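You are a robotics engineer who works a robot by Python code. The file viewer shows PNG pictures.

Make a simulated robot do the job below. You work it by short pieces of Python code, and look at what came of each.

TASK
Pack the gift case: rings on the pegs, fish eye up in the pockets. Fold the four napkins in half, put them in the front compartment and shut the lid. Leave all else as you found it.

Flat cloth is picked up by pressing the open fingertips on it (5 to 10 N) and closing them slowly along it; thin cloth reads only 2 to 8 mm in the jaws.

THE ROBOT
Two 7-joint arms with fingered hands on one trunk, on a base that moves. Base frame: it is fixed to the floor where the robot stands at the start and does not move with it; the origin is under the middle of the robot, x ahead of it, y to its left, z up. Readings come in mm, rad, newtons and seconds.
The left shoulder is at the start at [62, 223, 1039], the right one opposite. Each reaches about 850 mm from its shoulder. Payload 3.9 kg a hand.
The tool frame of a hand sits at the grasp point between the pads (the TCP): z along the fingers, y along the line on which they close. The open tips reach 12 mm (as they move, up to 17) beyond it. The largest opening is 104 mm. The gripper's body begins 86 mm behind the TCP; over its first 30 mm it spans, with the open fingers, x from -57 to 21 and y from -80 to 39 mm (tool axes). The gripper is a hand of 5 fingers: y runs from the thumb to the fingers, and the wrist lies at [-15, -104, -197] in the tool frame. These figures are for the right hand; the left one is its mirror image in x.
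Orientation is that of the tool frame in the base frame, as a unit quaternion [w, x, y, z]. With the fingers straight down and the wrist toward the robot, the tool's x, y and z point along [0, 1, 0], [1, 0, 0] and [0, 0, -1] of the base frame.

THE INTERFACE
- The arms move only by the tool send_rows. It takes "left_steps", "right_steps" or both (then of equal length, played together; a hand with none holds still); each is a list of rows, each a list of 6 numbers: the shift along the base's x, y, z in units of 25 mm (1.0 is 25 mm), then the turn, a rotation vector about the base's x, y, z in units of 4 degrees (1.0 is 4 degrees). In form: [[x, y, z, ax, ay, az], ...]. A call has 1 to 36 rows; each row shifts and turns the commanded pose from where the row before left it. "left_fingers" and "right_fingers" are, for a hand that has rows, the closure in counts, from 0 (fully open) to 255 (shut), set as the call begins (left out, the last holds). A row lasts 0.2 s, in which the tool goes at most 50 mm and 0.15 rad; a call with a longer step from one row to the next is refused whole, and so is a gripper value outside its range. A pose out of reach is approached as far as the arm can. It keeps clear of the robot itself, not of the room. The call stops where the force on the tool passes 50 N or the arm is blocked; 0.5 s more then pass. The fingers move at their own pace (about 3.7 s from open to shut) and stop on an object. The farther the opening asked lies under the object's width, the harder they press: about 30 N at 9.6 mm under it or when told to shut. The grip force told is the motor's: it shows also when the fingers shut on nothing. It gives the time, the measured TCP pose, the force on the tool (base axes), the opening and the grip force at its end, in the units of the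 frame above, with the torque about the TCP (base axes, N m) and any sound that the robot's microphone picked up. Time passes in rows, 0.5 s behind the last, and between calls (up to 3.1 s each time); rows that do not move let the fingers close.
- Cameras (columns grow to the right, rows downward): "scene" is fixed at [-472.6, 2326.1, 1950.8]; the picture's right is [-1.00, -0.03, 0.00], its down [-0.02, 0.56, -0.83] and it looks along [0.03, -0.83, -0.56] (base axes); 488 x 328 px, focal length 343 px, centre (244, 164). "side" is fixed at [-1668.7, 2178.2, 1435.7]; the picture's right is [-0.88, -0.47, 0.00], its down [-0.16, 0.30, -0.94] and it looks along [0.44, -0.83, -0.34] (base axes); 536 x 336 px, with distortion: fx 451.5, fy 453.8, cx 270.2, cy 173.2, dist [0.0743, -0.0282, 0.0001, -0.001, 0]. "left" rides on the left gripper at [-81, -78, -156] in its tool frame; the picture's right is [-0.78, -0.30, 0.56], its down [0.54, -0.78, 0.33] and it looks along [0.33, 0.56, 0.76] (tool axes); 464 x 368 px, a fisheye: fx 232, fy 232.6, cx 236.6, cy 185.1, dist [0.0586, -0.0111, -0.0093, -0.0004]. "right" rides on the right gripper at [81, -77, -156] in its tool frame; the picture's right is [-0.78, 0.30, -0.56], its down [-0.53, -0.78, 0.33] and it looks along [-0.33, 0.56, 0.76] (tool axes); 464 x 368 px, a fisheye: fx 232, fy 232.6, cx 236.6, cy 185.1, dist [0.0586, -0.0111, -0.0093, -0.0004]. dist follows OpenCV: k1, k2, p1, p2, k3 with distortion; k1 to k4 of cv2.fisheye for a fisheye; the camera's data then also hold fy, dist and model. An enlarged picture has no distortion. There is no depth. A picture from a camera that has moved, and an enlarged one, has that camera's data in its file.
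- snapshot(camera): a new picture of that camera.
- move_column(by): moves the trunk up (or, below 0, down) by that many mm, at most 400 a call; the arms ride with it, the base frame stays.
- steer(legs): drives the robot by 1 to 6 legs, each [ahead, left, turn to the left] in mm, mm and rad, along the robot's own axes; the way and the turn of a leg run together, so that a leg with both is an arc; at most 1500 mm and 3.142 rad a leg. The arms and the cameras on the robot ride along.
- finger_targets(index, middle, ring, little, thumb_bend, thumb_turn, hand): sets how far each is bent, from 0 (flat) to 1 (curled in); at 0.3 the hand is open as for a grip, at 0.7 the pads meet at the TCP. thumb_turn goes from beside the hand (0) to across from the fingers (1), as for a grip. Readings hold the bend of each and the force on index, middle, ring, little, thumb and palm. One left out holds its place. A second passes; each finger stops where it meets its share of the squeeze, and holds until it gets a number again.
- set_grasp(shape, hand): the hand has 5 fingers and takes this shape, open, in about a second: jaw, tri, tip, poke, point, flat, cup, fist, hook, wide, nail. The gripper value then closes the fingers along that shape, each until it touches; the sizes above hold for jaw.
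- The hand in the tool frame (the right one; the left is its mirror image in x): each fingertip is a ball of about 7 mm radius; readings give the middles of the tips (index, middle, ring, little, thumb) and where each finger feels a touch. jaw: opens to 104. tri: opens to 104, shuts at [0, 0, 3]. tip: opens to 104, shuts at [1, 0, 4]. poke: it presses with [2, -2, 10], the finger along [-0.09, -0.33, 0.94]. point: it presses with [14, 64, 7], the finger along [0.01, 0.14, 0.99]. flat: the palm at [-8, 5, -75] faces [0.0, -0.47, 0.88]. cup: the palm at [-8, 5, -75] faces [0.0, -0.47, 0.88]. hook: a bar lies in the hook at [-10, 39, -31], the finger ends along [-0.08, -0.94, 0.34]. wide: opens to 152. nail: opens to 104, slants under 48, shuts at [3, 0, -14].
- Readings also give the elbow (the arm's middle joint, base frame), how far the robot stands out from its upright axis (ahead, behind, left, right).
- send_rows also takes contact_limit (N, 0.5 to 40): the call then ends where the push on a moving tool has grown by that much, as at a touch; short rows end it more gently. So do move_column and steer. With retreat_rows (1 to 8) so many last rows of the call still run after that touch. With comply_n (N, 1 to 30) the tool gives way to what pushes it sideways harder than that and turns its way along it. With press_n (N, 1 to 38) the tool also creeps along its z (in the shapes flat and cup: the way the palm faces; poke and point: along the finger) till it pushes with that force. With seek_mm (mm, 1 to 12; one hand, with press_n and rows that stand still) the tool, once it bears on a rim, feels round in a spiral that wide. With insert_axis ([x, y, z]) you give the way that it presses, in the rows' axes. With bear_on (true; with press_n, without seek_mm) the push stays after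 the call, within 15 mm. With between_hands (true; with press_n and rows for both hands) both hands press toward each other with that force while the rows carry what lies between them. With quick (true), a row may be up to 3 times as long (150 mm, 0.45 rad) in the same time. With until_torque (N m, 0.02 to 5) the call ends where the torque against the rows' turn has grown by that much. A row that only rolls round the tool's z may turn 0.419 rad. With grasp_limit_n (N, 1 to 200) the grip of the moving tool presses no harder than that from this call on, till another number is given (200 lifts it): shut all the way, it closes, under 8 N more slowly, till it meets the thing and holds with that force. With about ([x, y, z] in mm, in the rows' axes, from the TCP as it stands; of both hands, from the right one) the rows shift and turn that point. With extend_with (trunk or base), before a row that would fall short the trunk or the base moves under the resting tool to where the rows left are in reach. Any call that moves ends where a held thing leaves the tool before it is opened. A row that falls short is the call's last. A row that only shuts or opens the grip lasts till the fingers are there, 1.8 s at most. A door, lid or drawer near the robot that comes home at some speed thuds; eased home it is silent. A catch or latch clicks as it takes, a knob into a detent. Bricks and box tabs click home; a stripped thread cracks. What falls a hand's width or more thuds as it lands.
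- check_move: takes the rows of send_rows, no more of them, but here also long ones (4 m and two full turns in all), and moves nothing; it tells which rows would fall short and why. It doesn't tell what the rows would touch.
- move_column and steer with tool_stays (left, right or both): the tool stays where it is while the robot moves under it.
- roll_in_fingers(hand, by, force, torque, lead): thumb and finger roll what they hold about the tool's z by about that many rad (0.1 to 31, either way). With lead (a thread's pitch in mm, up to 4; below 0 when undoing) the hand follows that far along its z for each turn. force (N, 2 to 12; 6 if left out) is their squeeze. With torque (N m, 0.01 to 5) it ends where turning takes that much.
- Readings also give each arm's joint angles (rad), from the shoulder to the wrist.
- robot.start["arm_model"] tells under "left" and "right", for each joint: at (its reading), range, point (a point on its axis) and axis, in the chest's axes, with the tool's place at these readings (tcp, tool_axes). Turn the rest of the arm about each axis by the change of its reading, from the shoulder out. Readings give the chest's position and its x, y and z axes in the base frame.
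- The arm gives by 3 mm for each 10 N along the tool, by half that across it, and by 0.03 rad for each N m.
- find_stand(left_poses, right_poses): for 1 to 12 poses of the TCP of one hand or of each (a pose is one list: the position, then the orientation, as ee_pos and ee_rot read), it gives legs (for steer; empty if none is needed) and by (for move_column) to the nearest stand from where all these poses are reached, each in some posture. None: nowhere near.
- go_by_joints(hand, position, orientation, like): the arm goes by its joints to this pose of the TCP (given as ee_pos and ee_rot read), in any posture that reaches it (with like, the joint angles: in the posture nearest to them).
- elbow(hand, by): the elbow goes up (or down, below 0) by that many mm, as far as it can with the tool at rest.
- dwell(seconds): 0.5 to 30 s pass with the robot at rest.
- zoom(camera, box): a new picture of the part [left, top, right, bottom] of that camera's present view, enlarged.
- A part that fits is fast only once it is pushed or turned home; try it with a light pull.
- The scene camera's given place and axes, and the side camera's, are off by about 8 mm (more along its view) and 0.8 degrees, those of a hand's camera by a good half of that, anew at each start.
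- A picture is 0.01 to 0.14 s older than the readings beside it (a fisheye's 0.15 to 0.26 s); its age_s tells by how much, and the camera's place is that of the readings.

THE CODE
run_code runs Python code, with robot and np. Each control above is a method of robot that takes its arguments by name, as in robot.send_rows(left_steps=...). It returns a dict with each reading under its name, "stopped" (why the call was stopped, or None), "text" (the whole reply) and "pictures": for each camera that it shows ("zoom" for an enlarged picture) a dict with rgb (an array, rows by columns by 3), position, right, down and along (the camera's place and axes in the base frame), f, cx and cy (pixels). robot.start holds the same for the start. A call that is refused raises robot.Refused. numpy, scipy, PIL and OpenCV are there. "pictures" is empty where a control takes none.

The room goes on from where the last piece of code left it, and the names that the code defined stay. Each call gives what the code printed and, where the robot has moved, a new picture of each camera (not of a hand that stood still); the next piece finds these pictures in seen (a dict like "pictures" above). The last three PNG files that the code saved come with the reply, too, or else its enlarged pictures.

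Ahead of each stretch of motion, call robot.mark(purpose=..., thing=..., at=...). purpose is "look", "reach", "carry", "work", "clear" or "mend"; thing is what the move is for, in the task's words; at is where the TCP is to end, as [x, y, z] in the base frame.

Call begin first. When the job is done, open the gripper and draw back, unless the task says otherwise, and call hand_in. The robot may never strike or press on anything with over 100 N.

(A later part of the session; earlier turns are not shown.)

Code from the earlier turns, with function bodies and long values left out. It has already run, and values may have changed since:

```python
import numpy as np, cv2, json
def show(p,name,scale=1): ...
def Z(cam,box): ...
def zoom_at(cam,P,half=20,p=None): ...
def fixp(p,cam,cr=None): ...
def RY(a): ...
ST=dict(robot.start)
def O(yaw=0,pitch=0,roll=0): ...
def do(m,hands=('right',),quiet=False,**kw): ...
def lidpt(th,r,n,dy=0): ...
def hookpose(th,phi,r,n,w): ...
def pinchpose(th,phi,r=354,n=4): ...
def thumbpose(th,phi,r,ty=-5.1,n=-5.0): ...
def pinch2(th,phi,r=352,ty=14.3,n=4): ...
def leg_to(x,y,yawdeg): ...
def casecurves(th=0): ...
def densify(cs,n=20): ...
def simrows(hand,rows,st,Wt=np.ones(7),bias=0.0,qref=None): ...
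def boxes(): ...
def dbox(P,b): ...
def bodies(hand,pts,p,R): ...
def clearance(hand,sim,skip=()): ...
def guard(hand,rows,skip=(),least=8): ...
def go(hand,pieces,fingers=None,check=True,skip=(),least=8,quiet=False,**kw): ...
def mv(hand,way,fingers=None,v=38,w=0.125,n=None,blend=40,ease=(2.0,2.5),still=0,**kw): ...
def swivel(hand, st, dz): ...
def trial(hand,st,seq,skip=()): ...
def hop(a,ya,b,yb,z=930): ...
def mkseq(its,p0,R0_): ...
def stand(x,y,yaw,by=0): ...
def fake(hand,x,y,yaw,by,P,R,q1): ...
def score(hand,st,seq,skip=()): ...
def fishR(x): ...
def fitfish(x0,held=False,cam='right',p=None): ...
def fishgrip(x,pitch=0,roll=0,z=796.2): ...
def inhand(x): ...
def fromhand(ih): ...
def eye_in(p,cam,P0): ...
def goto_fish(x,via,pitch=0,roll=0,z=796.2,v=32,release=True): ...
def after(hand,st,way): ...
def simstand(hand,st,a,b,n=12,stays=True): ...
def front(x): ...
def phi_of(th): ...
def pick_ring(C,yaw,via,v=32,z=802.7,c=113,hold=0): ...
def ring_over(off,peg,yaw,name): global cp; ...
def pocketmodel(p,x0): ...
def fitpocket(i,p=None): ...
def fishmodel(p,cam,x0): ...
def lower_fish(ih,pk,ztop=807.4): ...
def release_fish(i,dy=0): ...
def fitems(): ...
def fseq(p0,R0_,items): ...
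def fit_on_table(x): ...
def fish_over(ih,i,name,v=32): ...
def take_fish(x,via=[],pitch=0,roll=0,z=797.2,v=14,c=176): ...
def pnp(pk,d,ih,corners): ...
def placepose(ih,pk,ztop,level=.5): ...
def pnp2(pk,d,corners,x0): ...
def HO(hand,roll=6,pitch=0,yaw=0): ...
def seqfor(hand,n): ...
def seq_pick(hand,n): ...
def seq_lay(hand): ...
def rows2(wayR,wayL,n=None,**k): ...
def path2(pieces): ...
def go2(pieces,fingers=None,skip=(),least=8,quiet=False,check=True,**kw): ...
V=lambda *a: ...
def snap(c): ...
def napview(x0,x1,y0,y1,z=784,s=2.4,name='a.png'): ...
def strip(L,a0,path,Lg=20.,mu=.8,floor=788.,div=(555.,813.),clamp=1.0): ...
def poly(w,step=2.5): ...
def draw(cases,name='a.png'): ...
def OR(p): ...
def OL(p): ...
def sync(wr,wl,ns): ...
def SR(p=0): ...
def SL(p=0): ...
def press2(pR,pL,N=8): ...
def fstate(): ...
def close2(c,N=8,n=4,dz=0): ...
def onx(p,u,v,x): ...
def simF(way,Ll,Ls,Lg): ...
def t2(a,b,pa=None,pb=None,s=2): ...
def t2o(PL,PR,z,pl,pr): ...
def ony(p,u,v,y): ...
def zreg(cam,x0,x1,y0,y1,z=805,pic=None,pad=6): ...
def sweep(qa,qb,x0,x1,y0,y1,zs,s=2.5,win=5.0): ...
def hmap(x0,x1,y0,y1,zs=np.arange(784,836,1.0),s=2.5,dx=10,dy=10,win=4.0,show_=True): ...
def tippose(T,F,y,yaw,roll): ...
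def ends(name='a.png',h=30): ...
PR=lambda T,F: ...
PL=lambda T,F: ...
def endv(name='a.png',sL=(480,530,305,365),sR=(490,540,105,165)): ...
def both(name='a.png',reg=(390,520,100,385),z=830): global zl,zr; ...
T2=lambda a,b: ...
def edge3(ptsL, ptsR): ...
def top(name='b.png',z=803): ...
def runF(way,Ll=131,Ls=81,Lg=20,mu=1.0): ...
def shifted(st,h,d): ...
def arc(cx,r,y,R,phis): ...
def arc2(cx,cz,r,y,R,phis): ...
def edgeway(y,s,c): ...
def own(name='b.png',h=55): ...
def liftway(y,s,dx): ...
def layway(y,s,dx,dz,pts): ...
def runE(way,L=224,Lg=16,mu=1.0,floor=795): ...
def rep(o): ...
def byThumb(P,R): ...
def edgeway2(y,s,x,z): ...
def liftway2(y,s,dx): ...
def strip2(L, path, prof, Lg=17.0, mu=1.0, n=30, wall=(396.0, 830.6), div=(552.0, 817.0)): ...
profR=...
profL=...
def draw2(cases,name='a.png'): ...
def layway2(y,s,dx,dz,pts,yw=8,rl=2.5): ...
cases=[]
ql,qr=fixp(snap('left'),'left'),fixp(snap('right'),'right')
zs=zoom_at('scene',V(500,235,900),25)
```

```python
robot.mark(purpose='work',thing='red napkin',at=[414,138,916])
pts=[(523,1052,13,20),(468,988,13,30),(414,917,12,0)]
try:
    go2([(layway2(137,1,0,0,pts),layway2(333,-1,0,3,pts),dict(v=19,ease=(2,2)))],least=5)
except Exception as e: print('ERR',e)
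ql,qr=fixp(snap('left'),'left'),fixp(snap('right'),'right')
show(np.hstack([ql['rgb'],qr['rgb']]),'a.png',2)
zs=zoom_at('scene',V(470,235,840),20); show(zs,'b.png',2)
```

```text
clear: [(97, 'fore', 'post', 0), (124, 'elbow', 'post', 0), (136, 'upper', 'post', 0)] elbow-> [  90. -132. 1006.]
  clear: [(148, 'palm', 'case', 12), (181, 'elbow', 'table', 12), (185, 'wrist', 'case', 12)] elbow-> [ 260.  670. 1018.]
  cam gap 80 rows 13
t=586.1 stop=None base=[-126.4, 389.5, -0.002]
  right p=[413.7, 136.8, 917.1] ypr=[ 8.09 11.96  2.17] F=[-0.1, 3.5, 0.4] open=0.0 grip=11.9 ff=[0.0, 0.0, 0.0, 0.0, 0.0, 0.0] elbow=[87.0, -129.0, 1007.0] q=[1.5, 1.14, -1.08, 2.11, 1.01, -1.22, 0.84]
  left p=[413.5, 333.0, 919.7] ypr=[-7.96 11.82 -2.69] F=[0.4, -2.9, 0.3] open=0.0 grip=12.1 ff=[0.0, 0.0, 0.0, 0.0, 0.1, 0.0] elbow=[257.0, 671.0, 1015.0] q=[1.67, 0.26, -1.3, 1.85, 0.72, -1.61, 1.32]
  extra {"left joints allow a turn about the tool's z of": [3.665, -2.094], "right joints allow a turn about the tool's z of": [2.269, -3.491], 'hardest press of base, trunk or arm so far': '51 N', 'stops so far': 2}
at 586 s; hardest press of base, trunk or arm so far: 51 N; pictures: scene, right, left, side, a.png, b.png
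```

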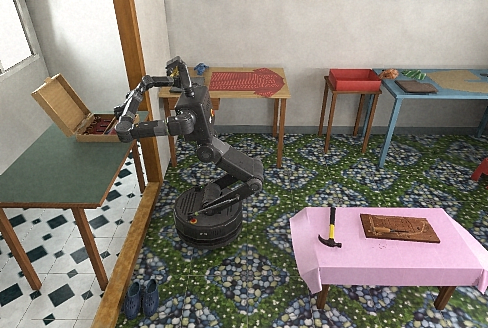

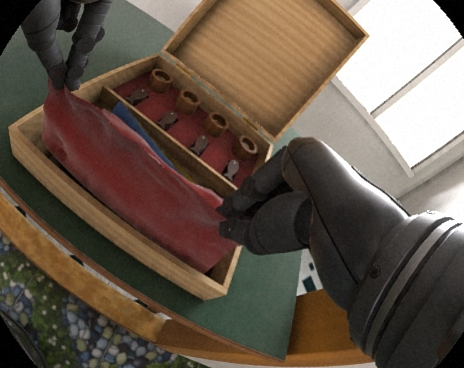

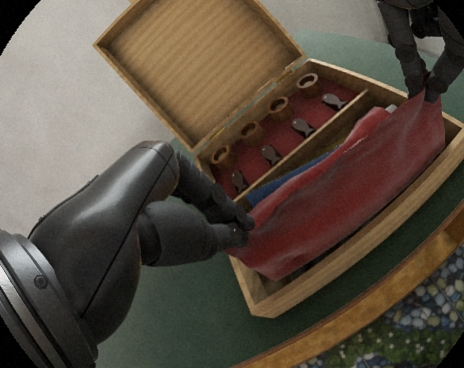

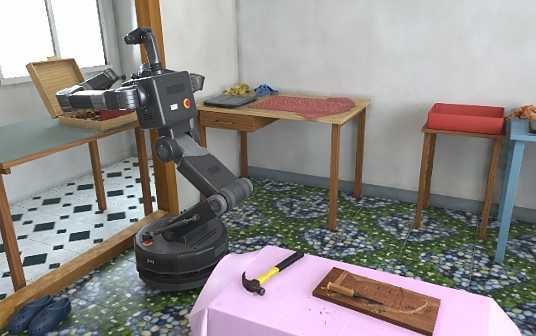

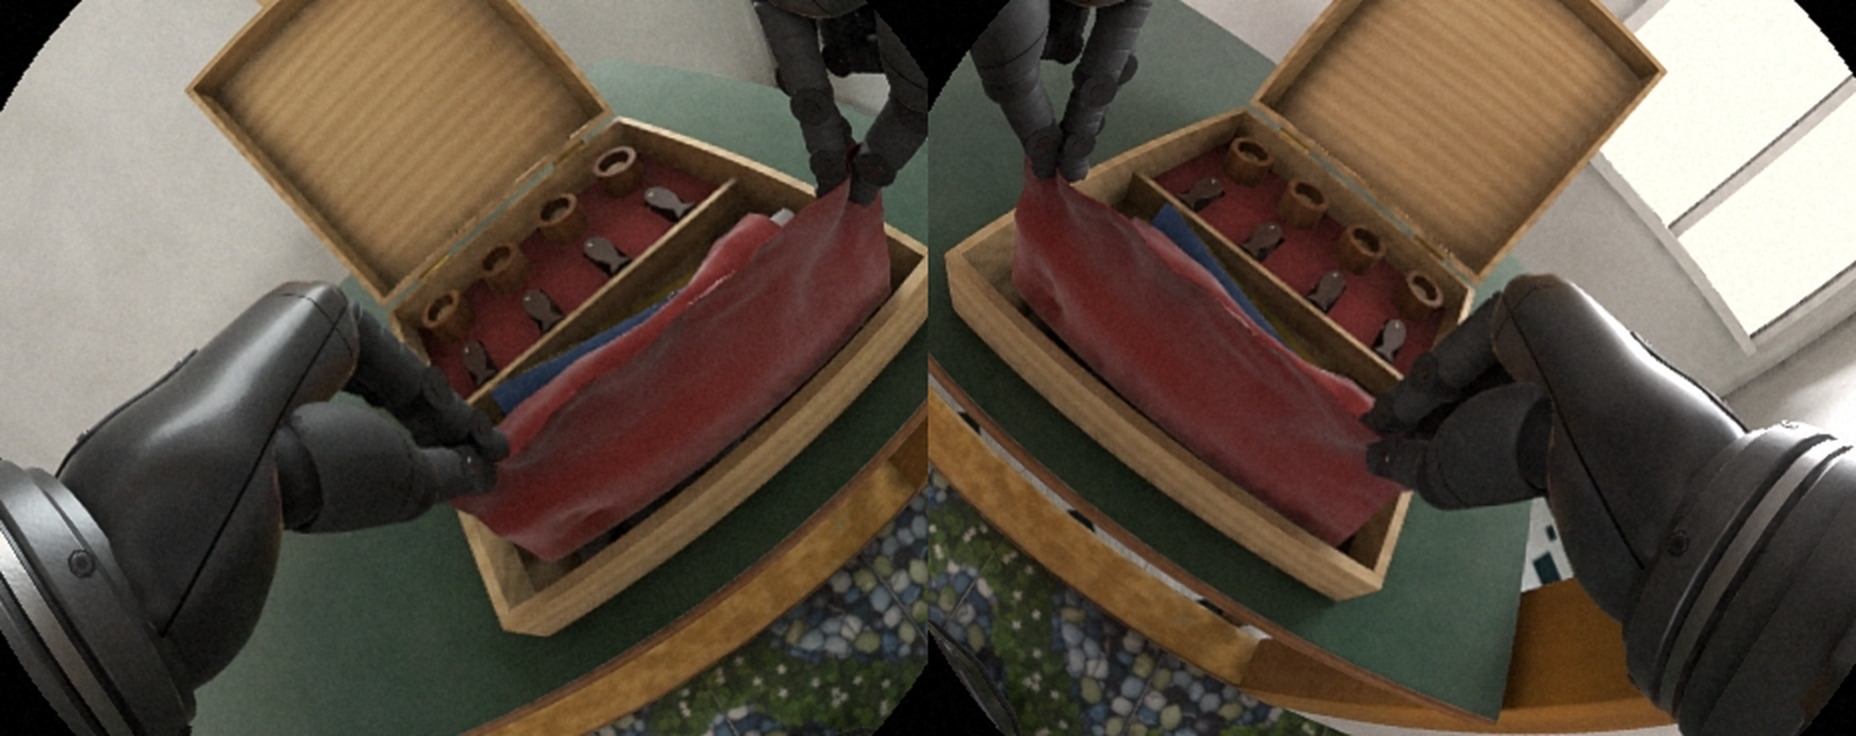

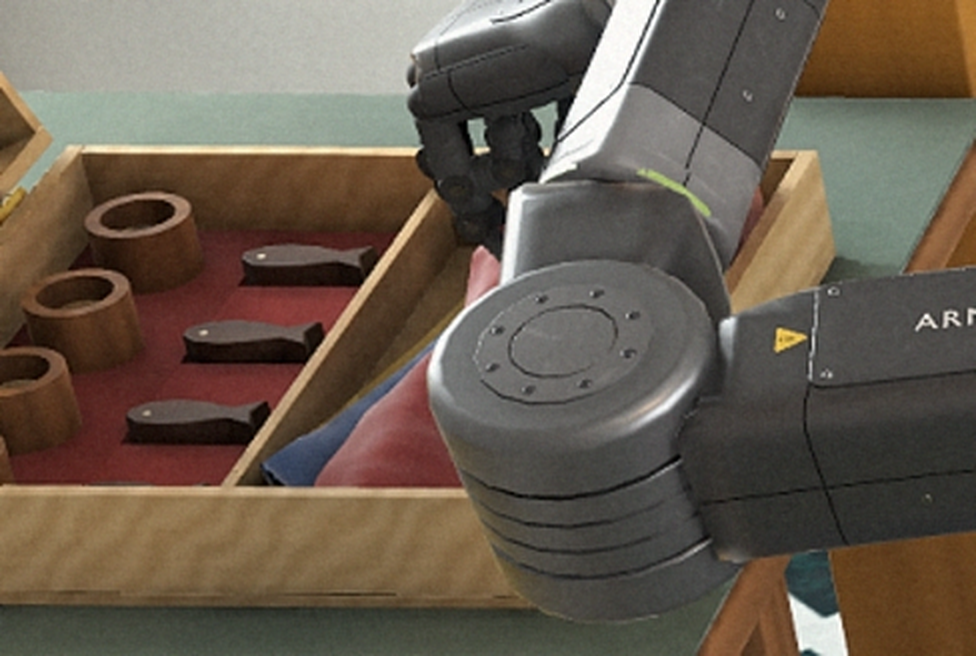

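```python
za=Z('left',[330,80,430,180]); zb=Z('right',[80,80,180,180]); zc=zoom_at('scene',V(525,290,815),8)
show(np.hstack([za['rgb'],zb['rgb']]),'a.png',2); show(zc,'b.png',2)
top('c.png',z=818)
```

```text
at 586 s; hardest press of base, trunk or arm so far: 51 N; pictures: a.png, b.png, c.png
```

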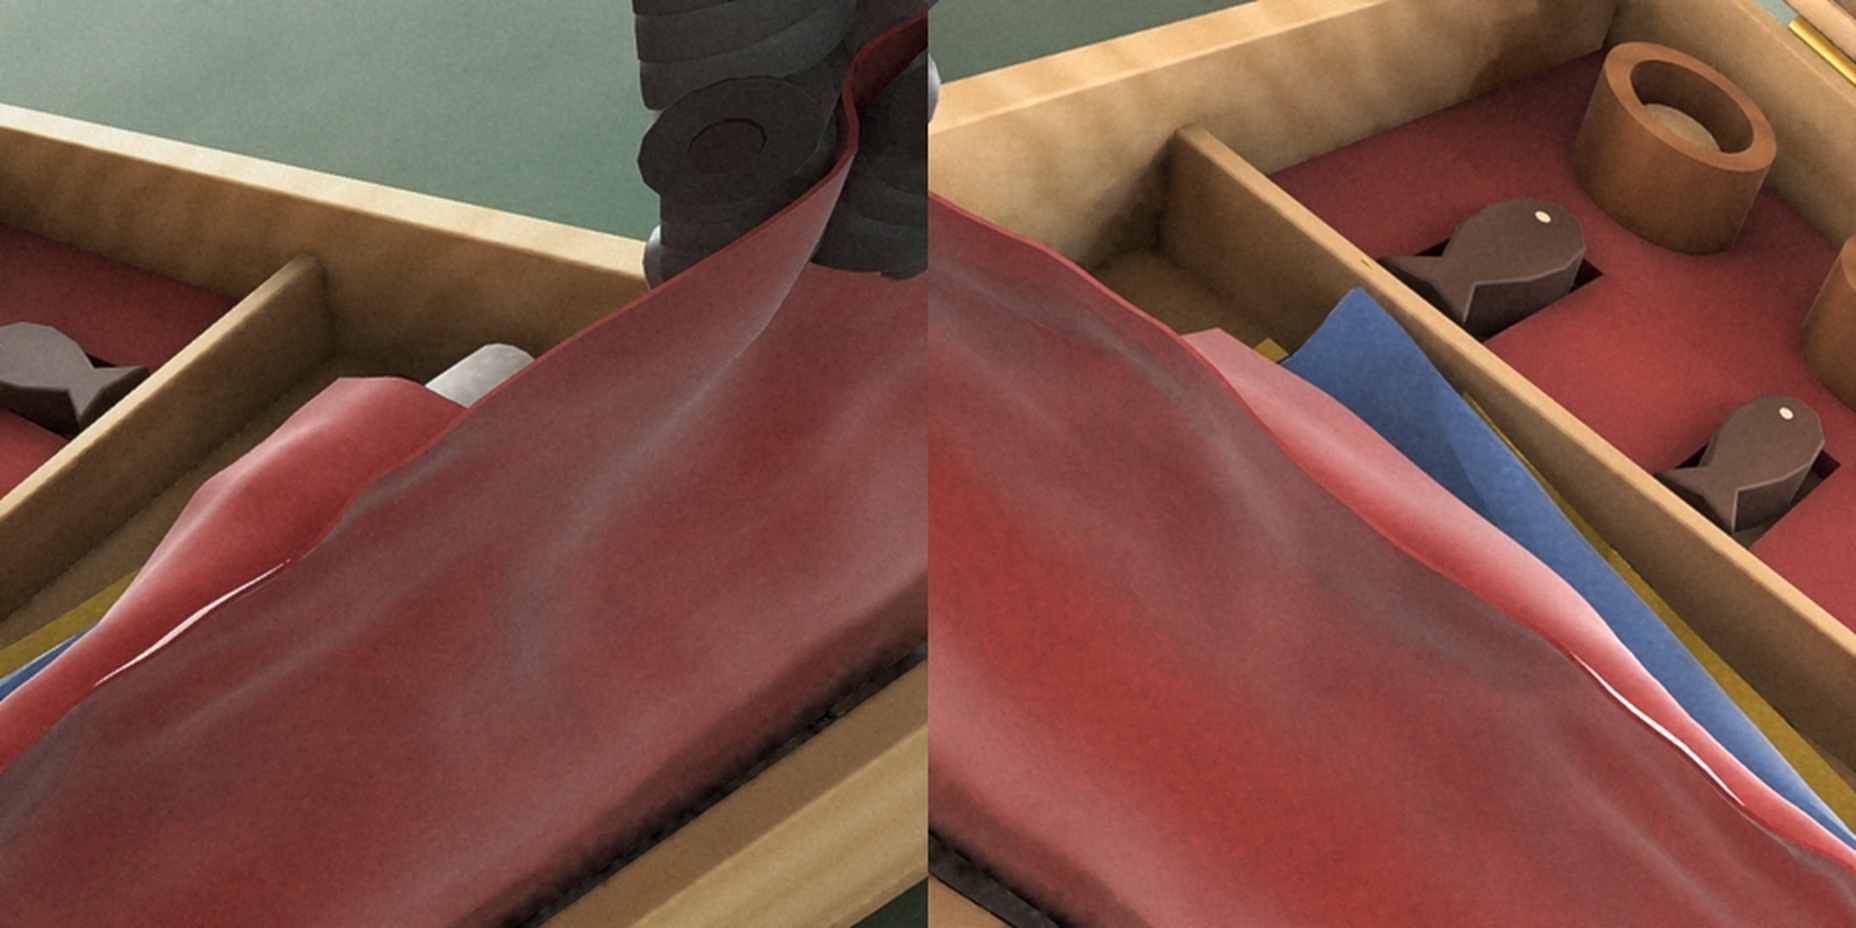

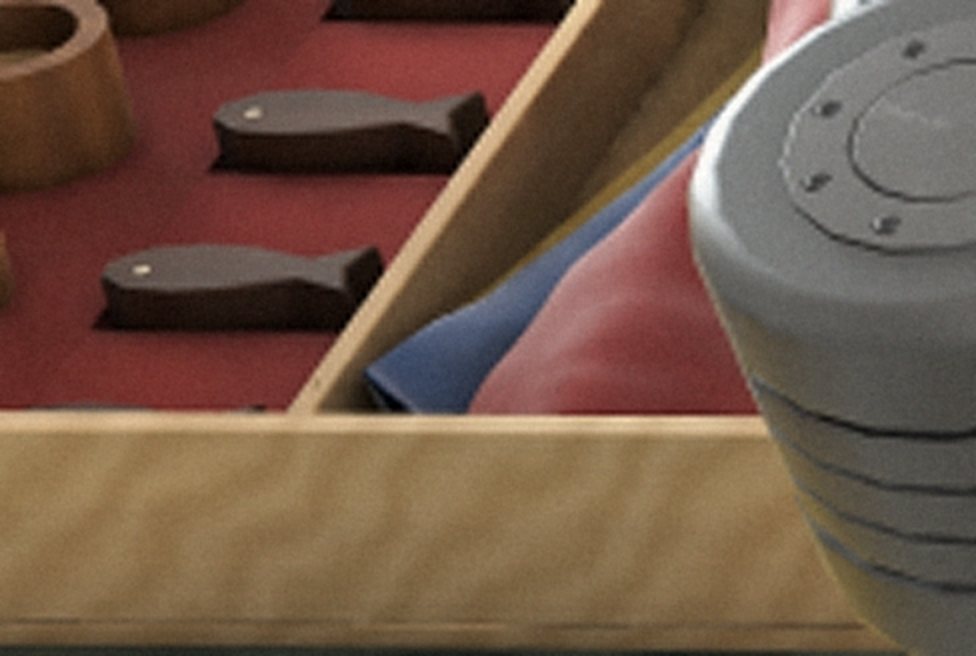

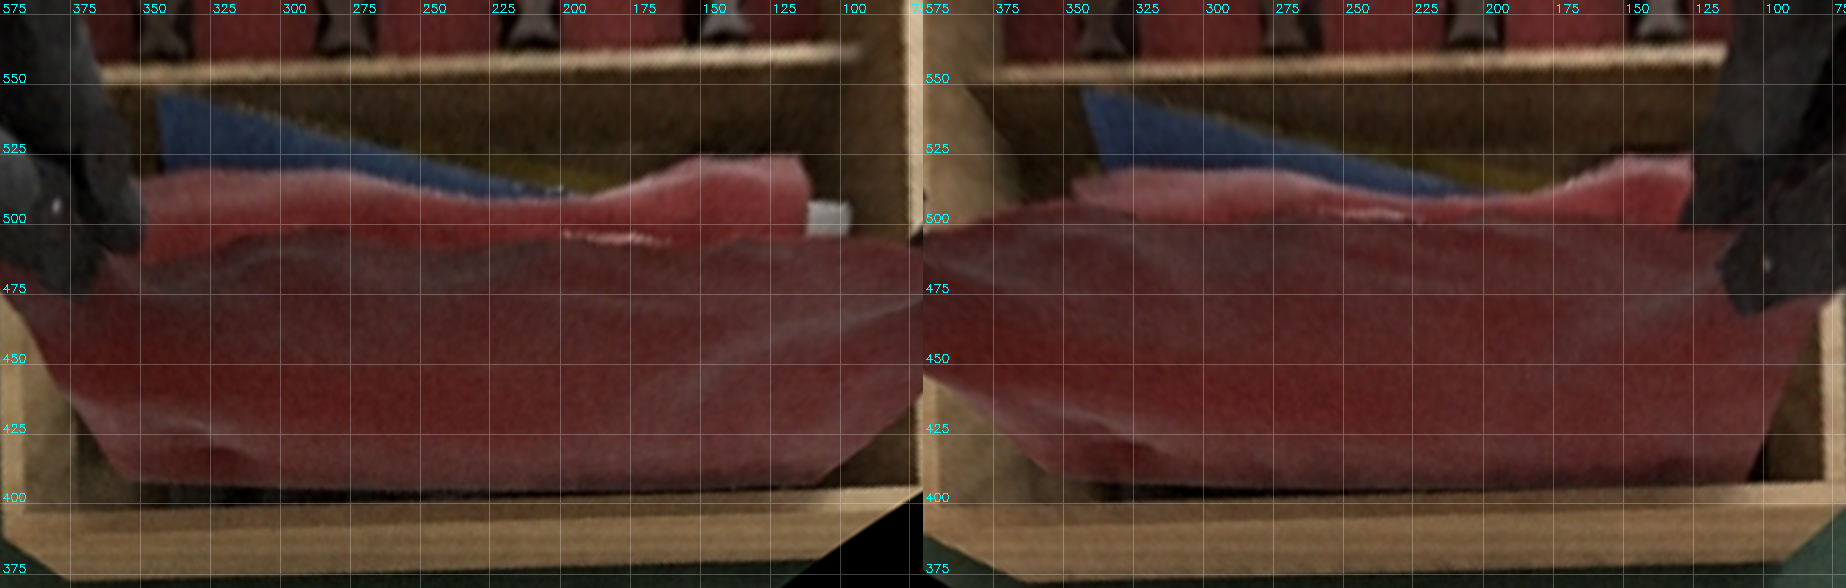

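```python
robot.mark(purpose='work',thing='red napkin',at=[494,137,842])
pts=[(450,879,0,15),(486,846,-9,8),(494,842,-11,0)]
try:
    go2([(layway2(137,1,0,0,pts),layway2(333,-1,0,-2,pts),dict(v=14,ease=(2,2.5)))],least=5)
except Exception as e: print('ERR',e)
ql,qr=fixp(snap('left'),'left'),fixp(snap('right'),'right')
show(np.hstack([ql['rgb'],qr['rgb']]),'a.png',2)
zs=zoom_at('scene',V(470,235,830),14); show(zs,'b.png',2)
top('c.png',z=812)
```

```text
clear: [(64, 'palm', 'case', 10), (90, 'fore', 'post', 10), (115, 'palm', 'table', 10)] elbow-> [183. -56. 994.]
  clear: [(62, 'palm', 'case', 10), (113, 'palm', 'table', 10), (125, 'wrist', 'case', 10)] elbow-> [264. 611. 999.]
  cam gap 62 rows 11
t=588.8 stop=None base=[-126.4, 389.5, -0.002]
  right p=[493.6, 138.0, 841.3] ypr=[  8.27 -11.02   2.92] F=[-0.2, 3.4, 0.5] open=0.0 grip=12.5 ff=[0.0, 0.1, 0.0, 0.0, 0.1, 0.0] elbow=[180.0, -56.0, 996.0] q=[1.56, 0.78, -1.2, 1.46, 1.22, -1.36, 0.52]
  left p=[493.9, 333.5, 840.2] ypr=[ -8.06 -11.22  -2.43] F=[0.2, -2.5, 0.6] open=0.0 grip=12.2 ff=[0.0, 0.0, 0.0, 0.1, 0.0, 0.0] elbow=[263.0, 613.0, 999.0] q=[1.62, 0.08, -1.28, 1.16, 1.0, -1.46, 0.9]
  extra {"left joints allow a turn about the tool's z of": [1.396, -1.047], "right joints allow a turn about the tool's z of": [2.094, -1.396], 'hardest press of base, trunk or arm so far': '51 N', 'stops so far': 2}
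at 589 s; hardest press of base, trunk or arm so far: 51 N; pictures: scene, right, left, side, a.png, b.png, c.png
```

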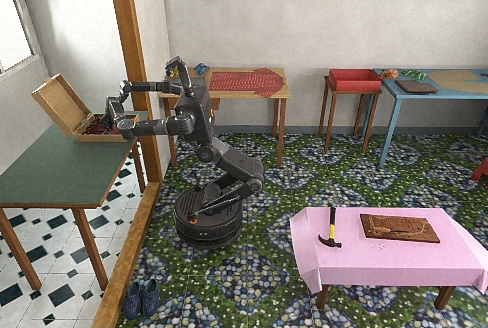

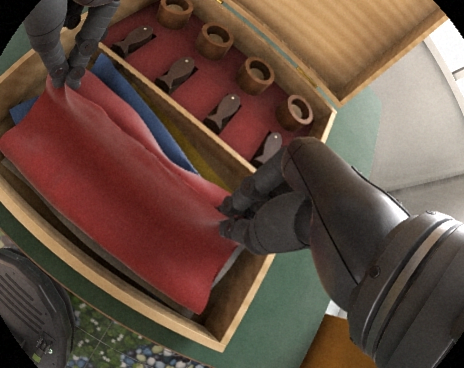

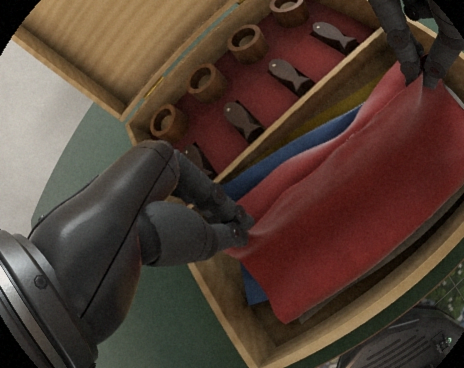

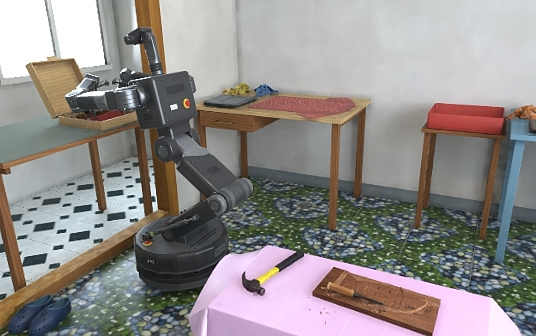

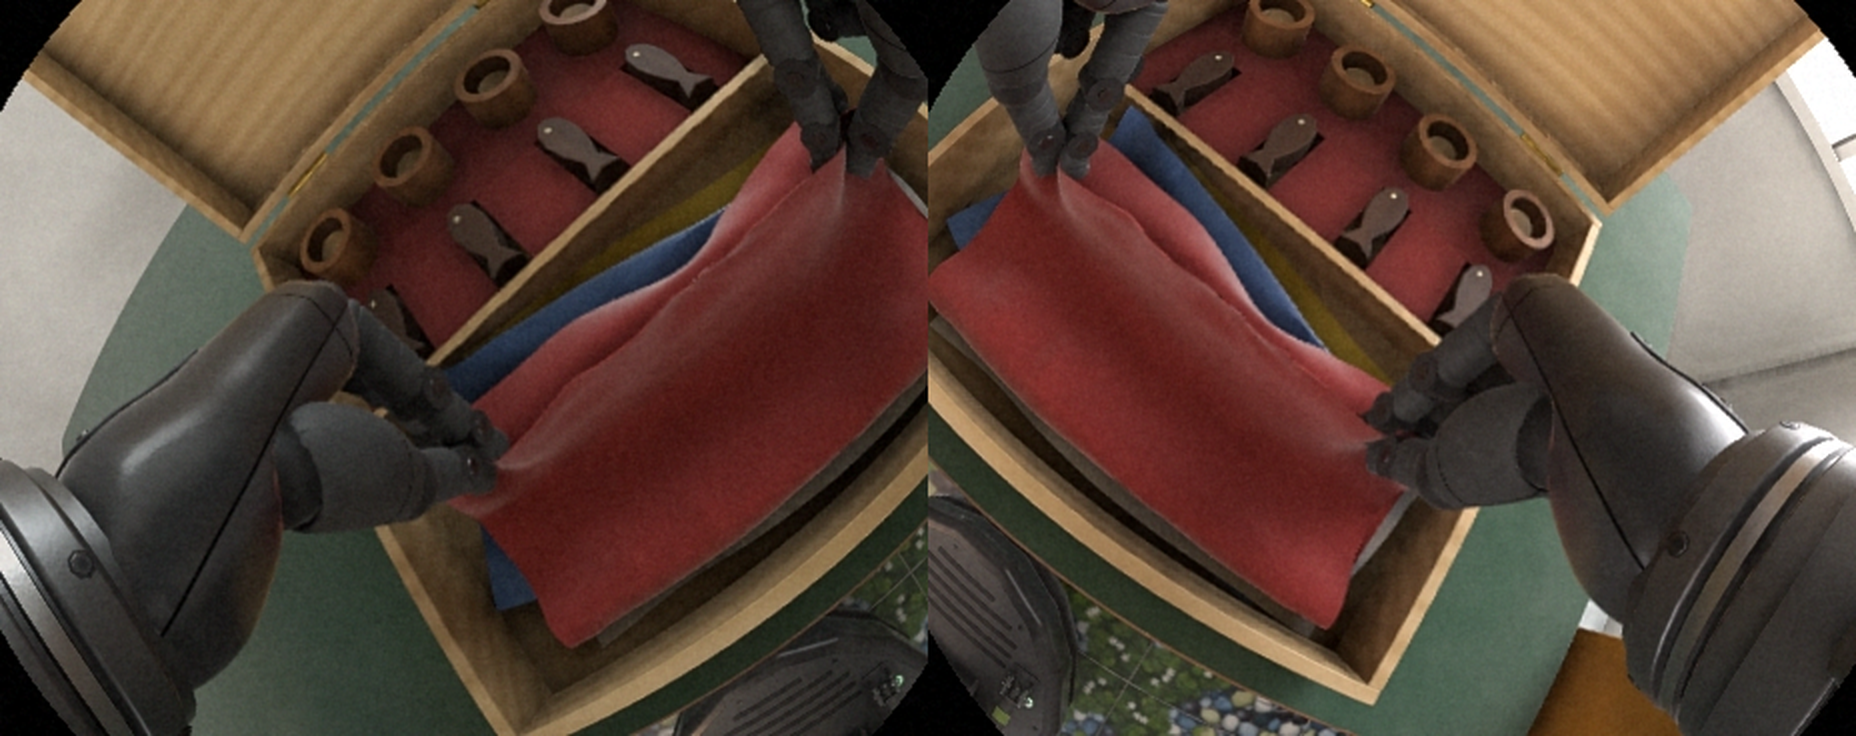

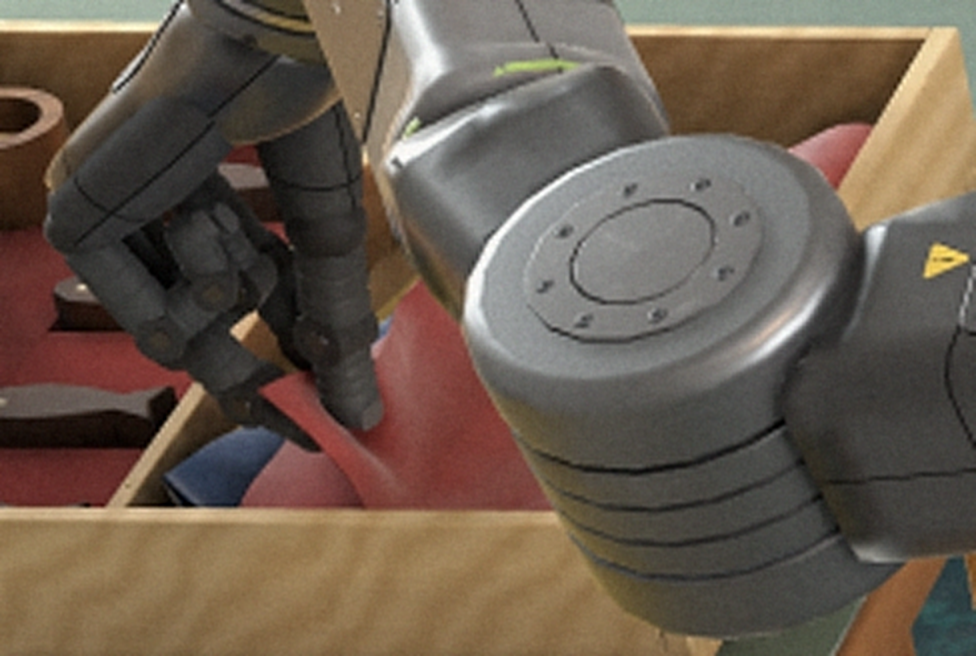

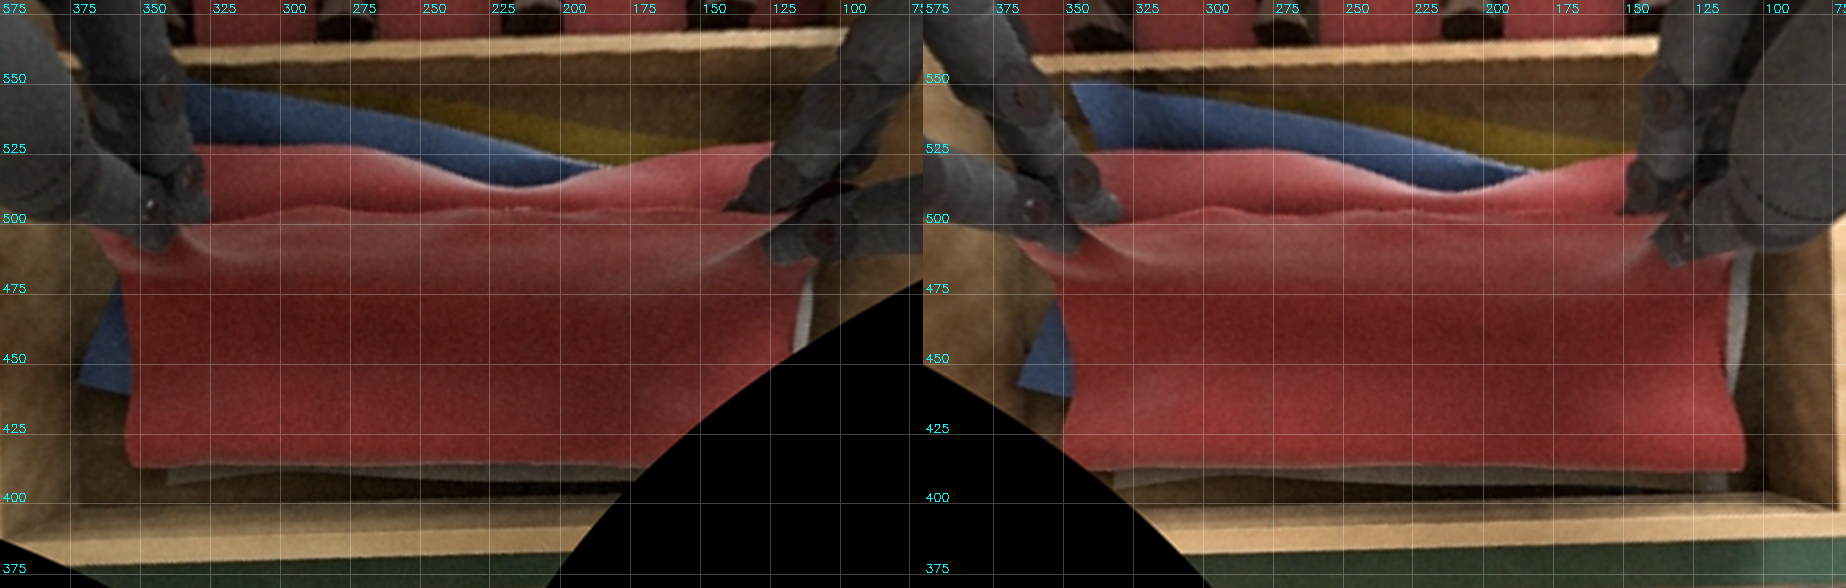

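```python
robot.mark(purpose='clear',thing='red napkin',at=[505,134,915])
def w_(y,s,pts): return [(V(x,y+s*dy,z),O(s*8,p,s*2.5),b) for x,dy,z,p,b in pts]
pts=[(505,0,845,-8,5),(516,-1,855,-3,8),(517,-2,882,2,15),(500,-3,915,4,0)]
try:
    go2([('hold',2),(w_(138,1,pts),w_(333.5,-1,pts),dict(v=9,ease=(2,2)))],fingers=196,least=5)
except Exception as e: print('ERR',e)
ql,qr=fixp(snap('left'),'left'),fixp(snap('right'),'right')
show(np.hstack([ql['rgb'],qr['rgb']]),'a.png',2)
zs=zoom_at('scene',V(470,235,830),14); show(zs,'b.png',2)
top('c.png',z=814)
```

```text
clear: [(63, 'palm', 'case', 0), (89, 'fore', 'post', 1), (114, 'palm', 'table', 0)] elbow-> [ 161.  -83. 1009.]
  clear: [(63, 'palm', 'case', 0), (113, 'palm', 'table', 0), (125, 'wrist', 'case', 0)] elbow-> [ 265.  642. 1023.]
  cam gap 63 rows 14
t=593.6 stop=None base=[-126.4, 389.5, -0.002]
  right p=[500.1, 134.9, 915.3] ypr=[7.8  3.74 2.35] F=[-0.2, 0.1, 0.5] open=25.2 grip=0.1 ff=[0.0, 0.0, 0.0, 0.0, 0.0, 0.1] elbow=[159.0, -80.0, 1010.0] q=[1.6, 0.88, -1.12, 1.65, 1.12, -1.29, 0.6]
  left p=[500.5, 338.4, 915.5] ypr=[-8.12  3.83 -2.41] F=[0.6, 0.6, 0.1] open=24.5 grip=0.0 ff=[0.0, 0.0, 0.0, 0.0, 0.0, 0.1] elbow=[262.0, 645.0, 1026.0] q=[1.7, 0.18, -1.27, 1.4, 0.87, -1.44, 1.03]
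  extra {"left joints allow a turn about the tool's z of": [1.745, -1.396], "right joints allow a turn about the tool's z of": [2.443, -1.92], 'hardest press of base, trunk or arm so far': '51 N', 'stops so far': 2}
at 594 s; hardest press of base, trunk or arm so far: 51 N; pictures: scene, right, left, side, a.png, b.png, c.png
```

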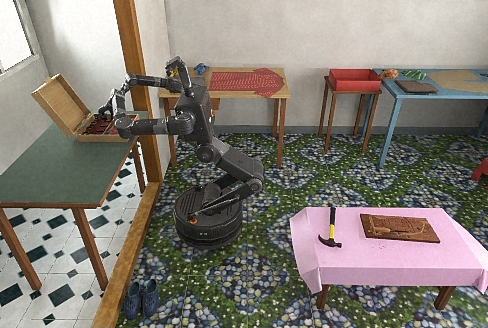

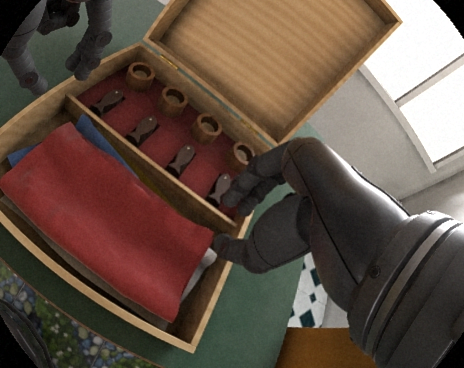

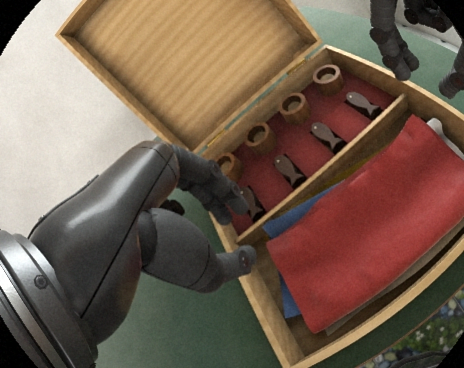

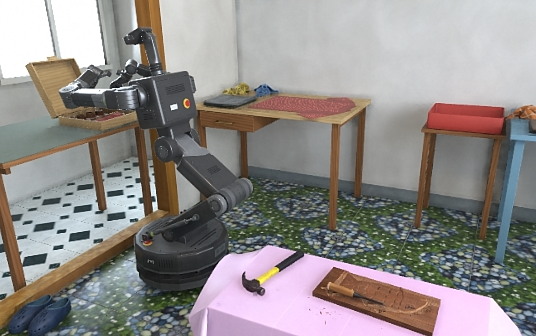

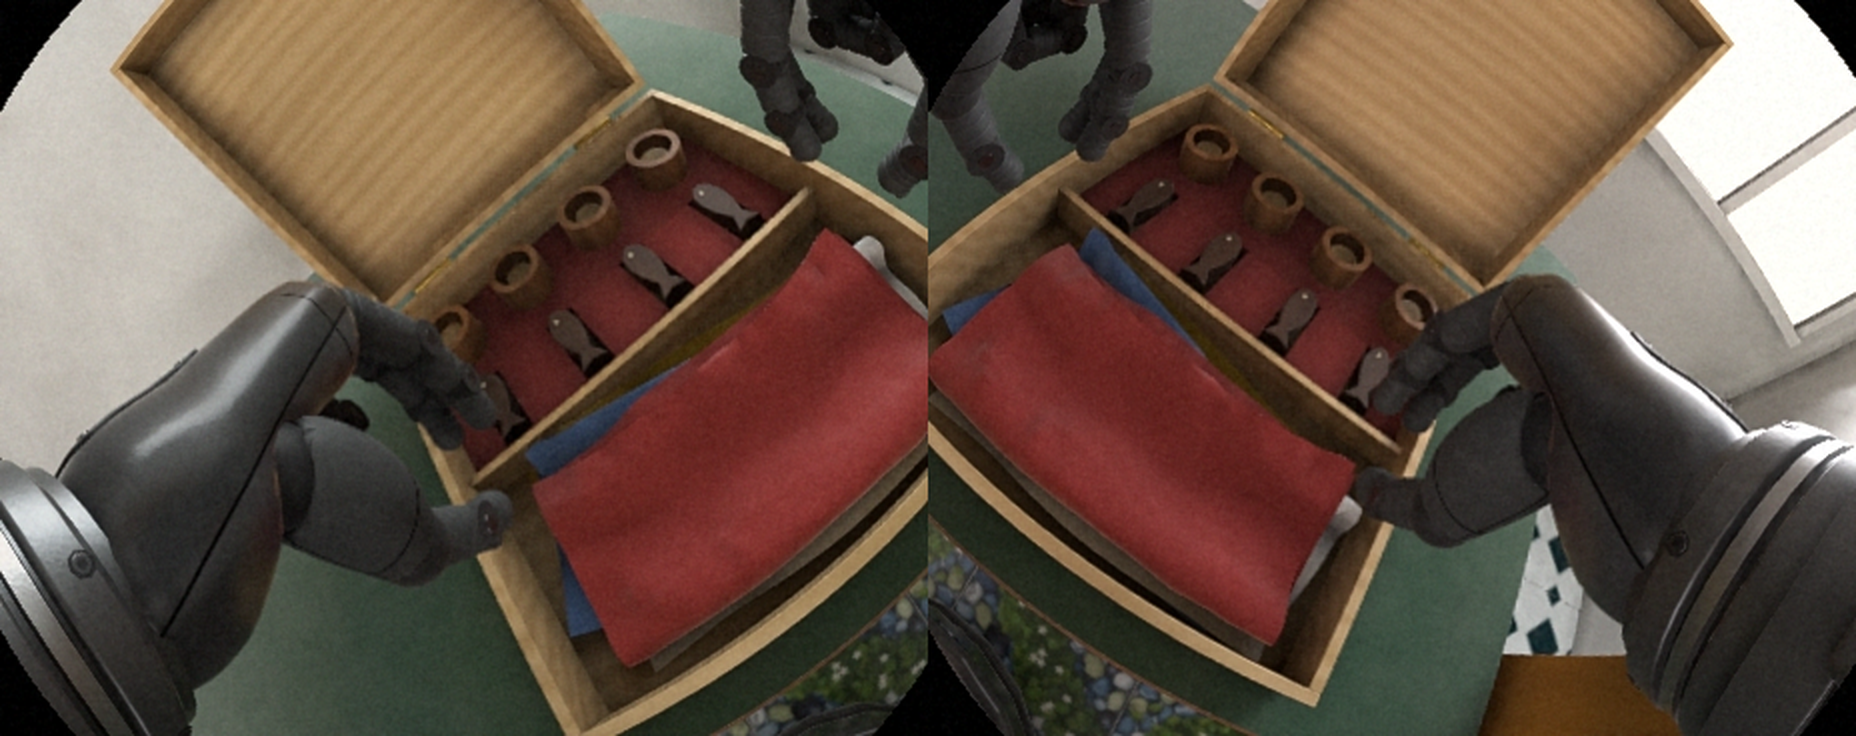

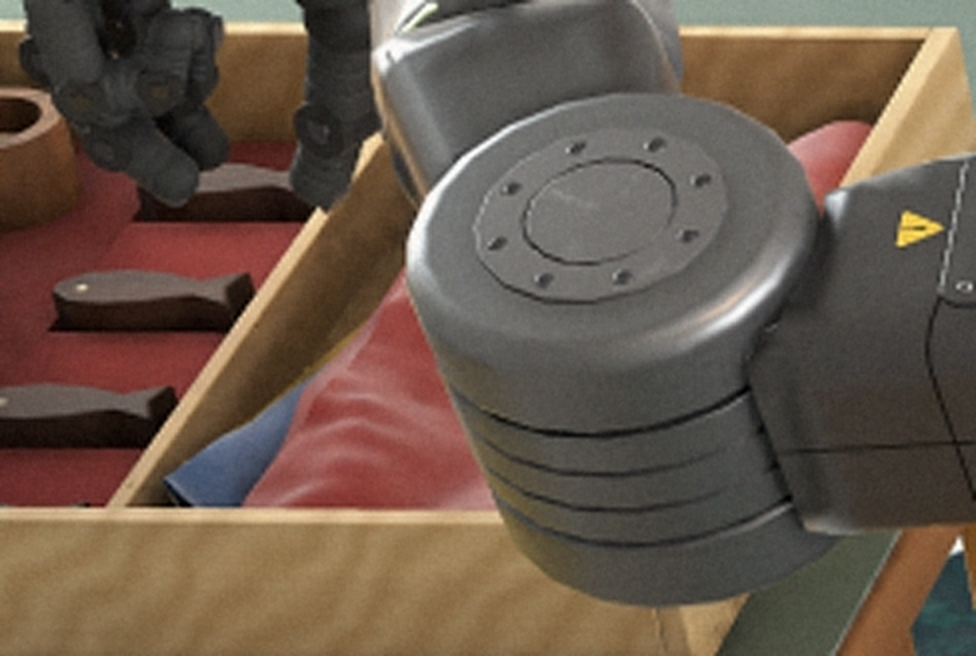

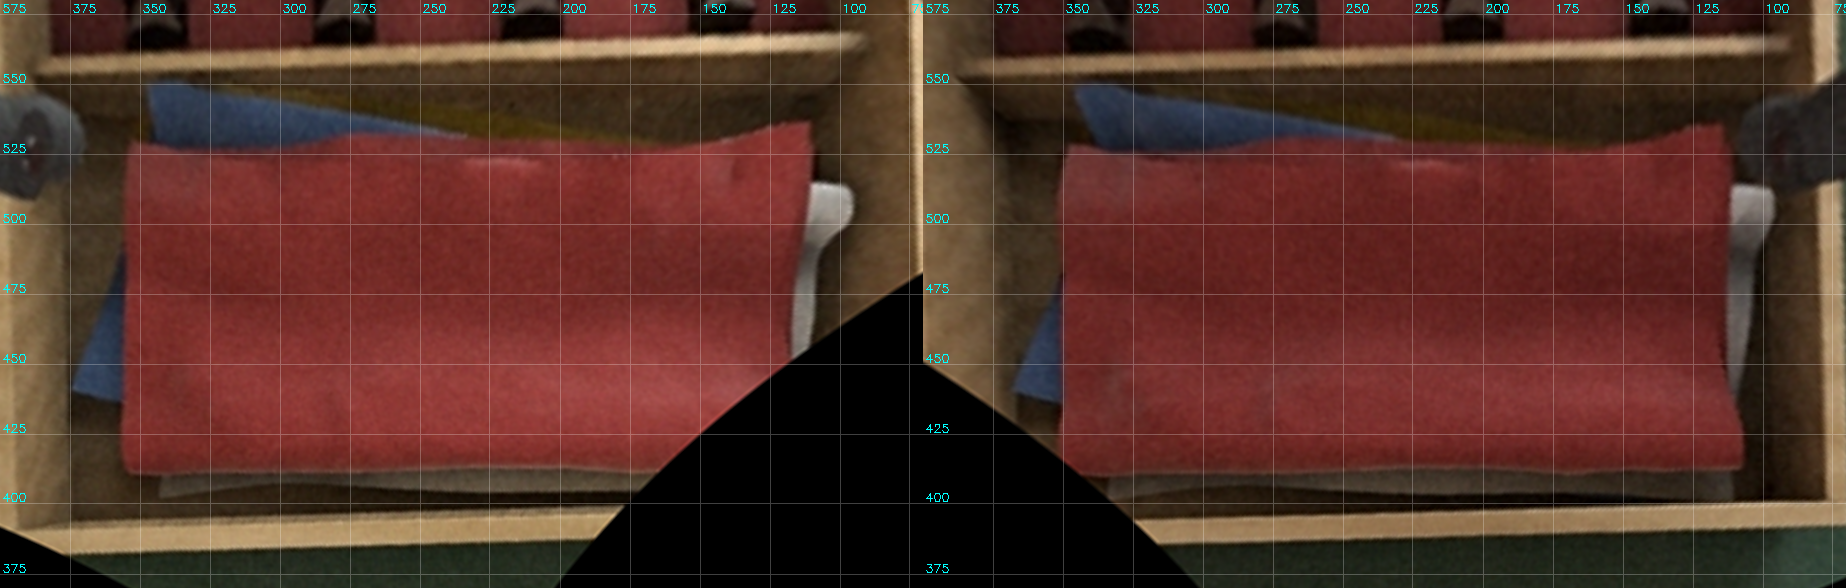

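```python
qa,qb,H,C=hmap(400,545,95,365,zs=np.arange(784,850,1.0),dx=10,dy=20)
ra=zreg('left',555,720,85,390); rb=zreg('right',555,720,85,390)
show(np.hstack([ra['rgb'],rb['rgb']]),'a.png',2)
print(T2((825,229),(1355,464)),T2((533,485),(1070,243)))
```

```text
x\y  360   340   320   300   280   260   240   220   200   180   160   140   120   100 
  540  838   790   789   825   799   803   796   787   798   827   840   800   810   837?
  530  796   798   794   836   805   821   835   800   809   810?  810   812   820   824?
  520  800   815   822   821?  812   818?  815?  812   814   822?  817   814   816?  807?
  510  801   818?  841   826?  797?  802?  807?  841   843?  828?  815   812   814   814 
  500  800   847?  833?  791?  799?  800?  808?  805?  805?  836?  813   810?  814   804?
  490  796   789?  799?  795?  793?  789?  797?  822?  797?  803?  801?  802?  805?  796 
  480  796   796?  803?  793?  792?  790?  792?  792?  796?  811?  797?  796   802?  796 
  470  797   821?  828?  791?  789?  790?  793?  793?  794   795?  795   798?  802   795 
  460  796   796?  794?  792?  790?  793?  794?  798?  795?  798?  797   800?  801   795 
  450  794   797?  799?  794?  796?  788?  799?  839?  796?  802   799?  801   800?  794 
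  440  794   819?  802?  794?  800?  793?  802?  805?  807   805   805?  807   813   849?
  430  796   803?  804?  801?  806?  805?  807?  808   809?  809?  812?  811?  811?  809?
  420  796   798?  800?  802?  805   807?  808   809   809   812?  810?  812   812?  849 
  410  793   793   800   799   802   805   803   804   805   795   801   807   800   786 
(array([530.82, 118.17, 823.45]), [0.4, 0.4]) (array([537.56, 357.31, 796.67]), [0.1, 0.1])
at 594 s; hardest press of base, trunk or arm so far: 51 N; pictures: a.png
```

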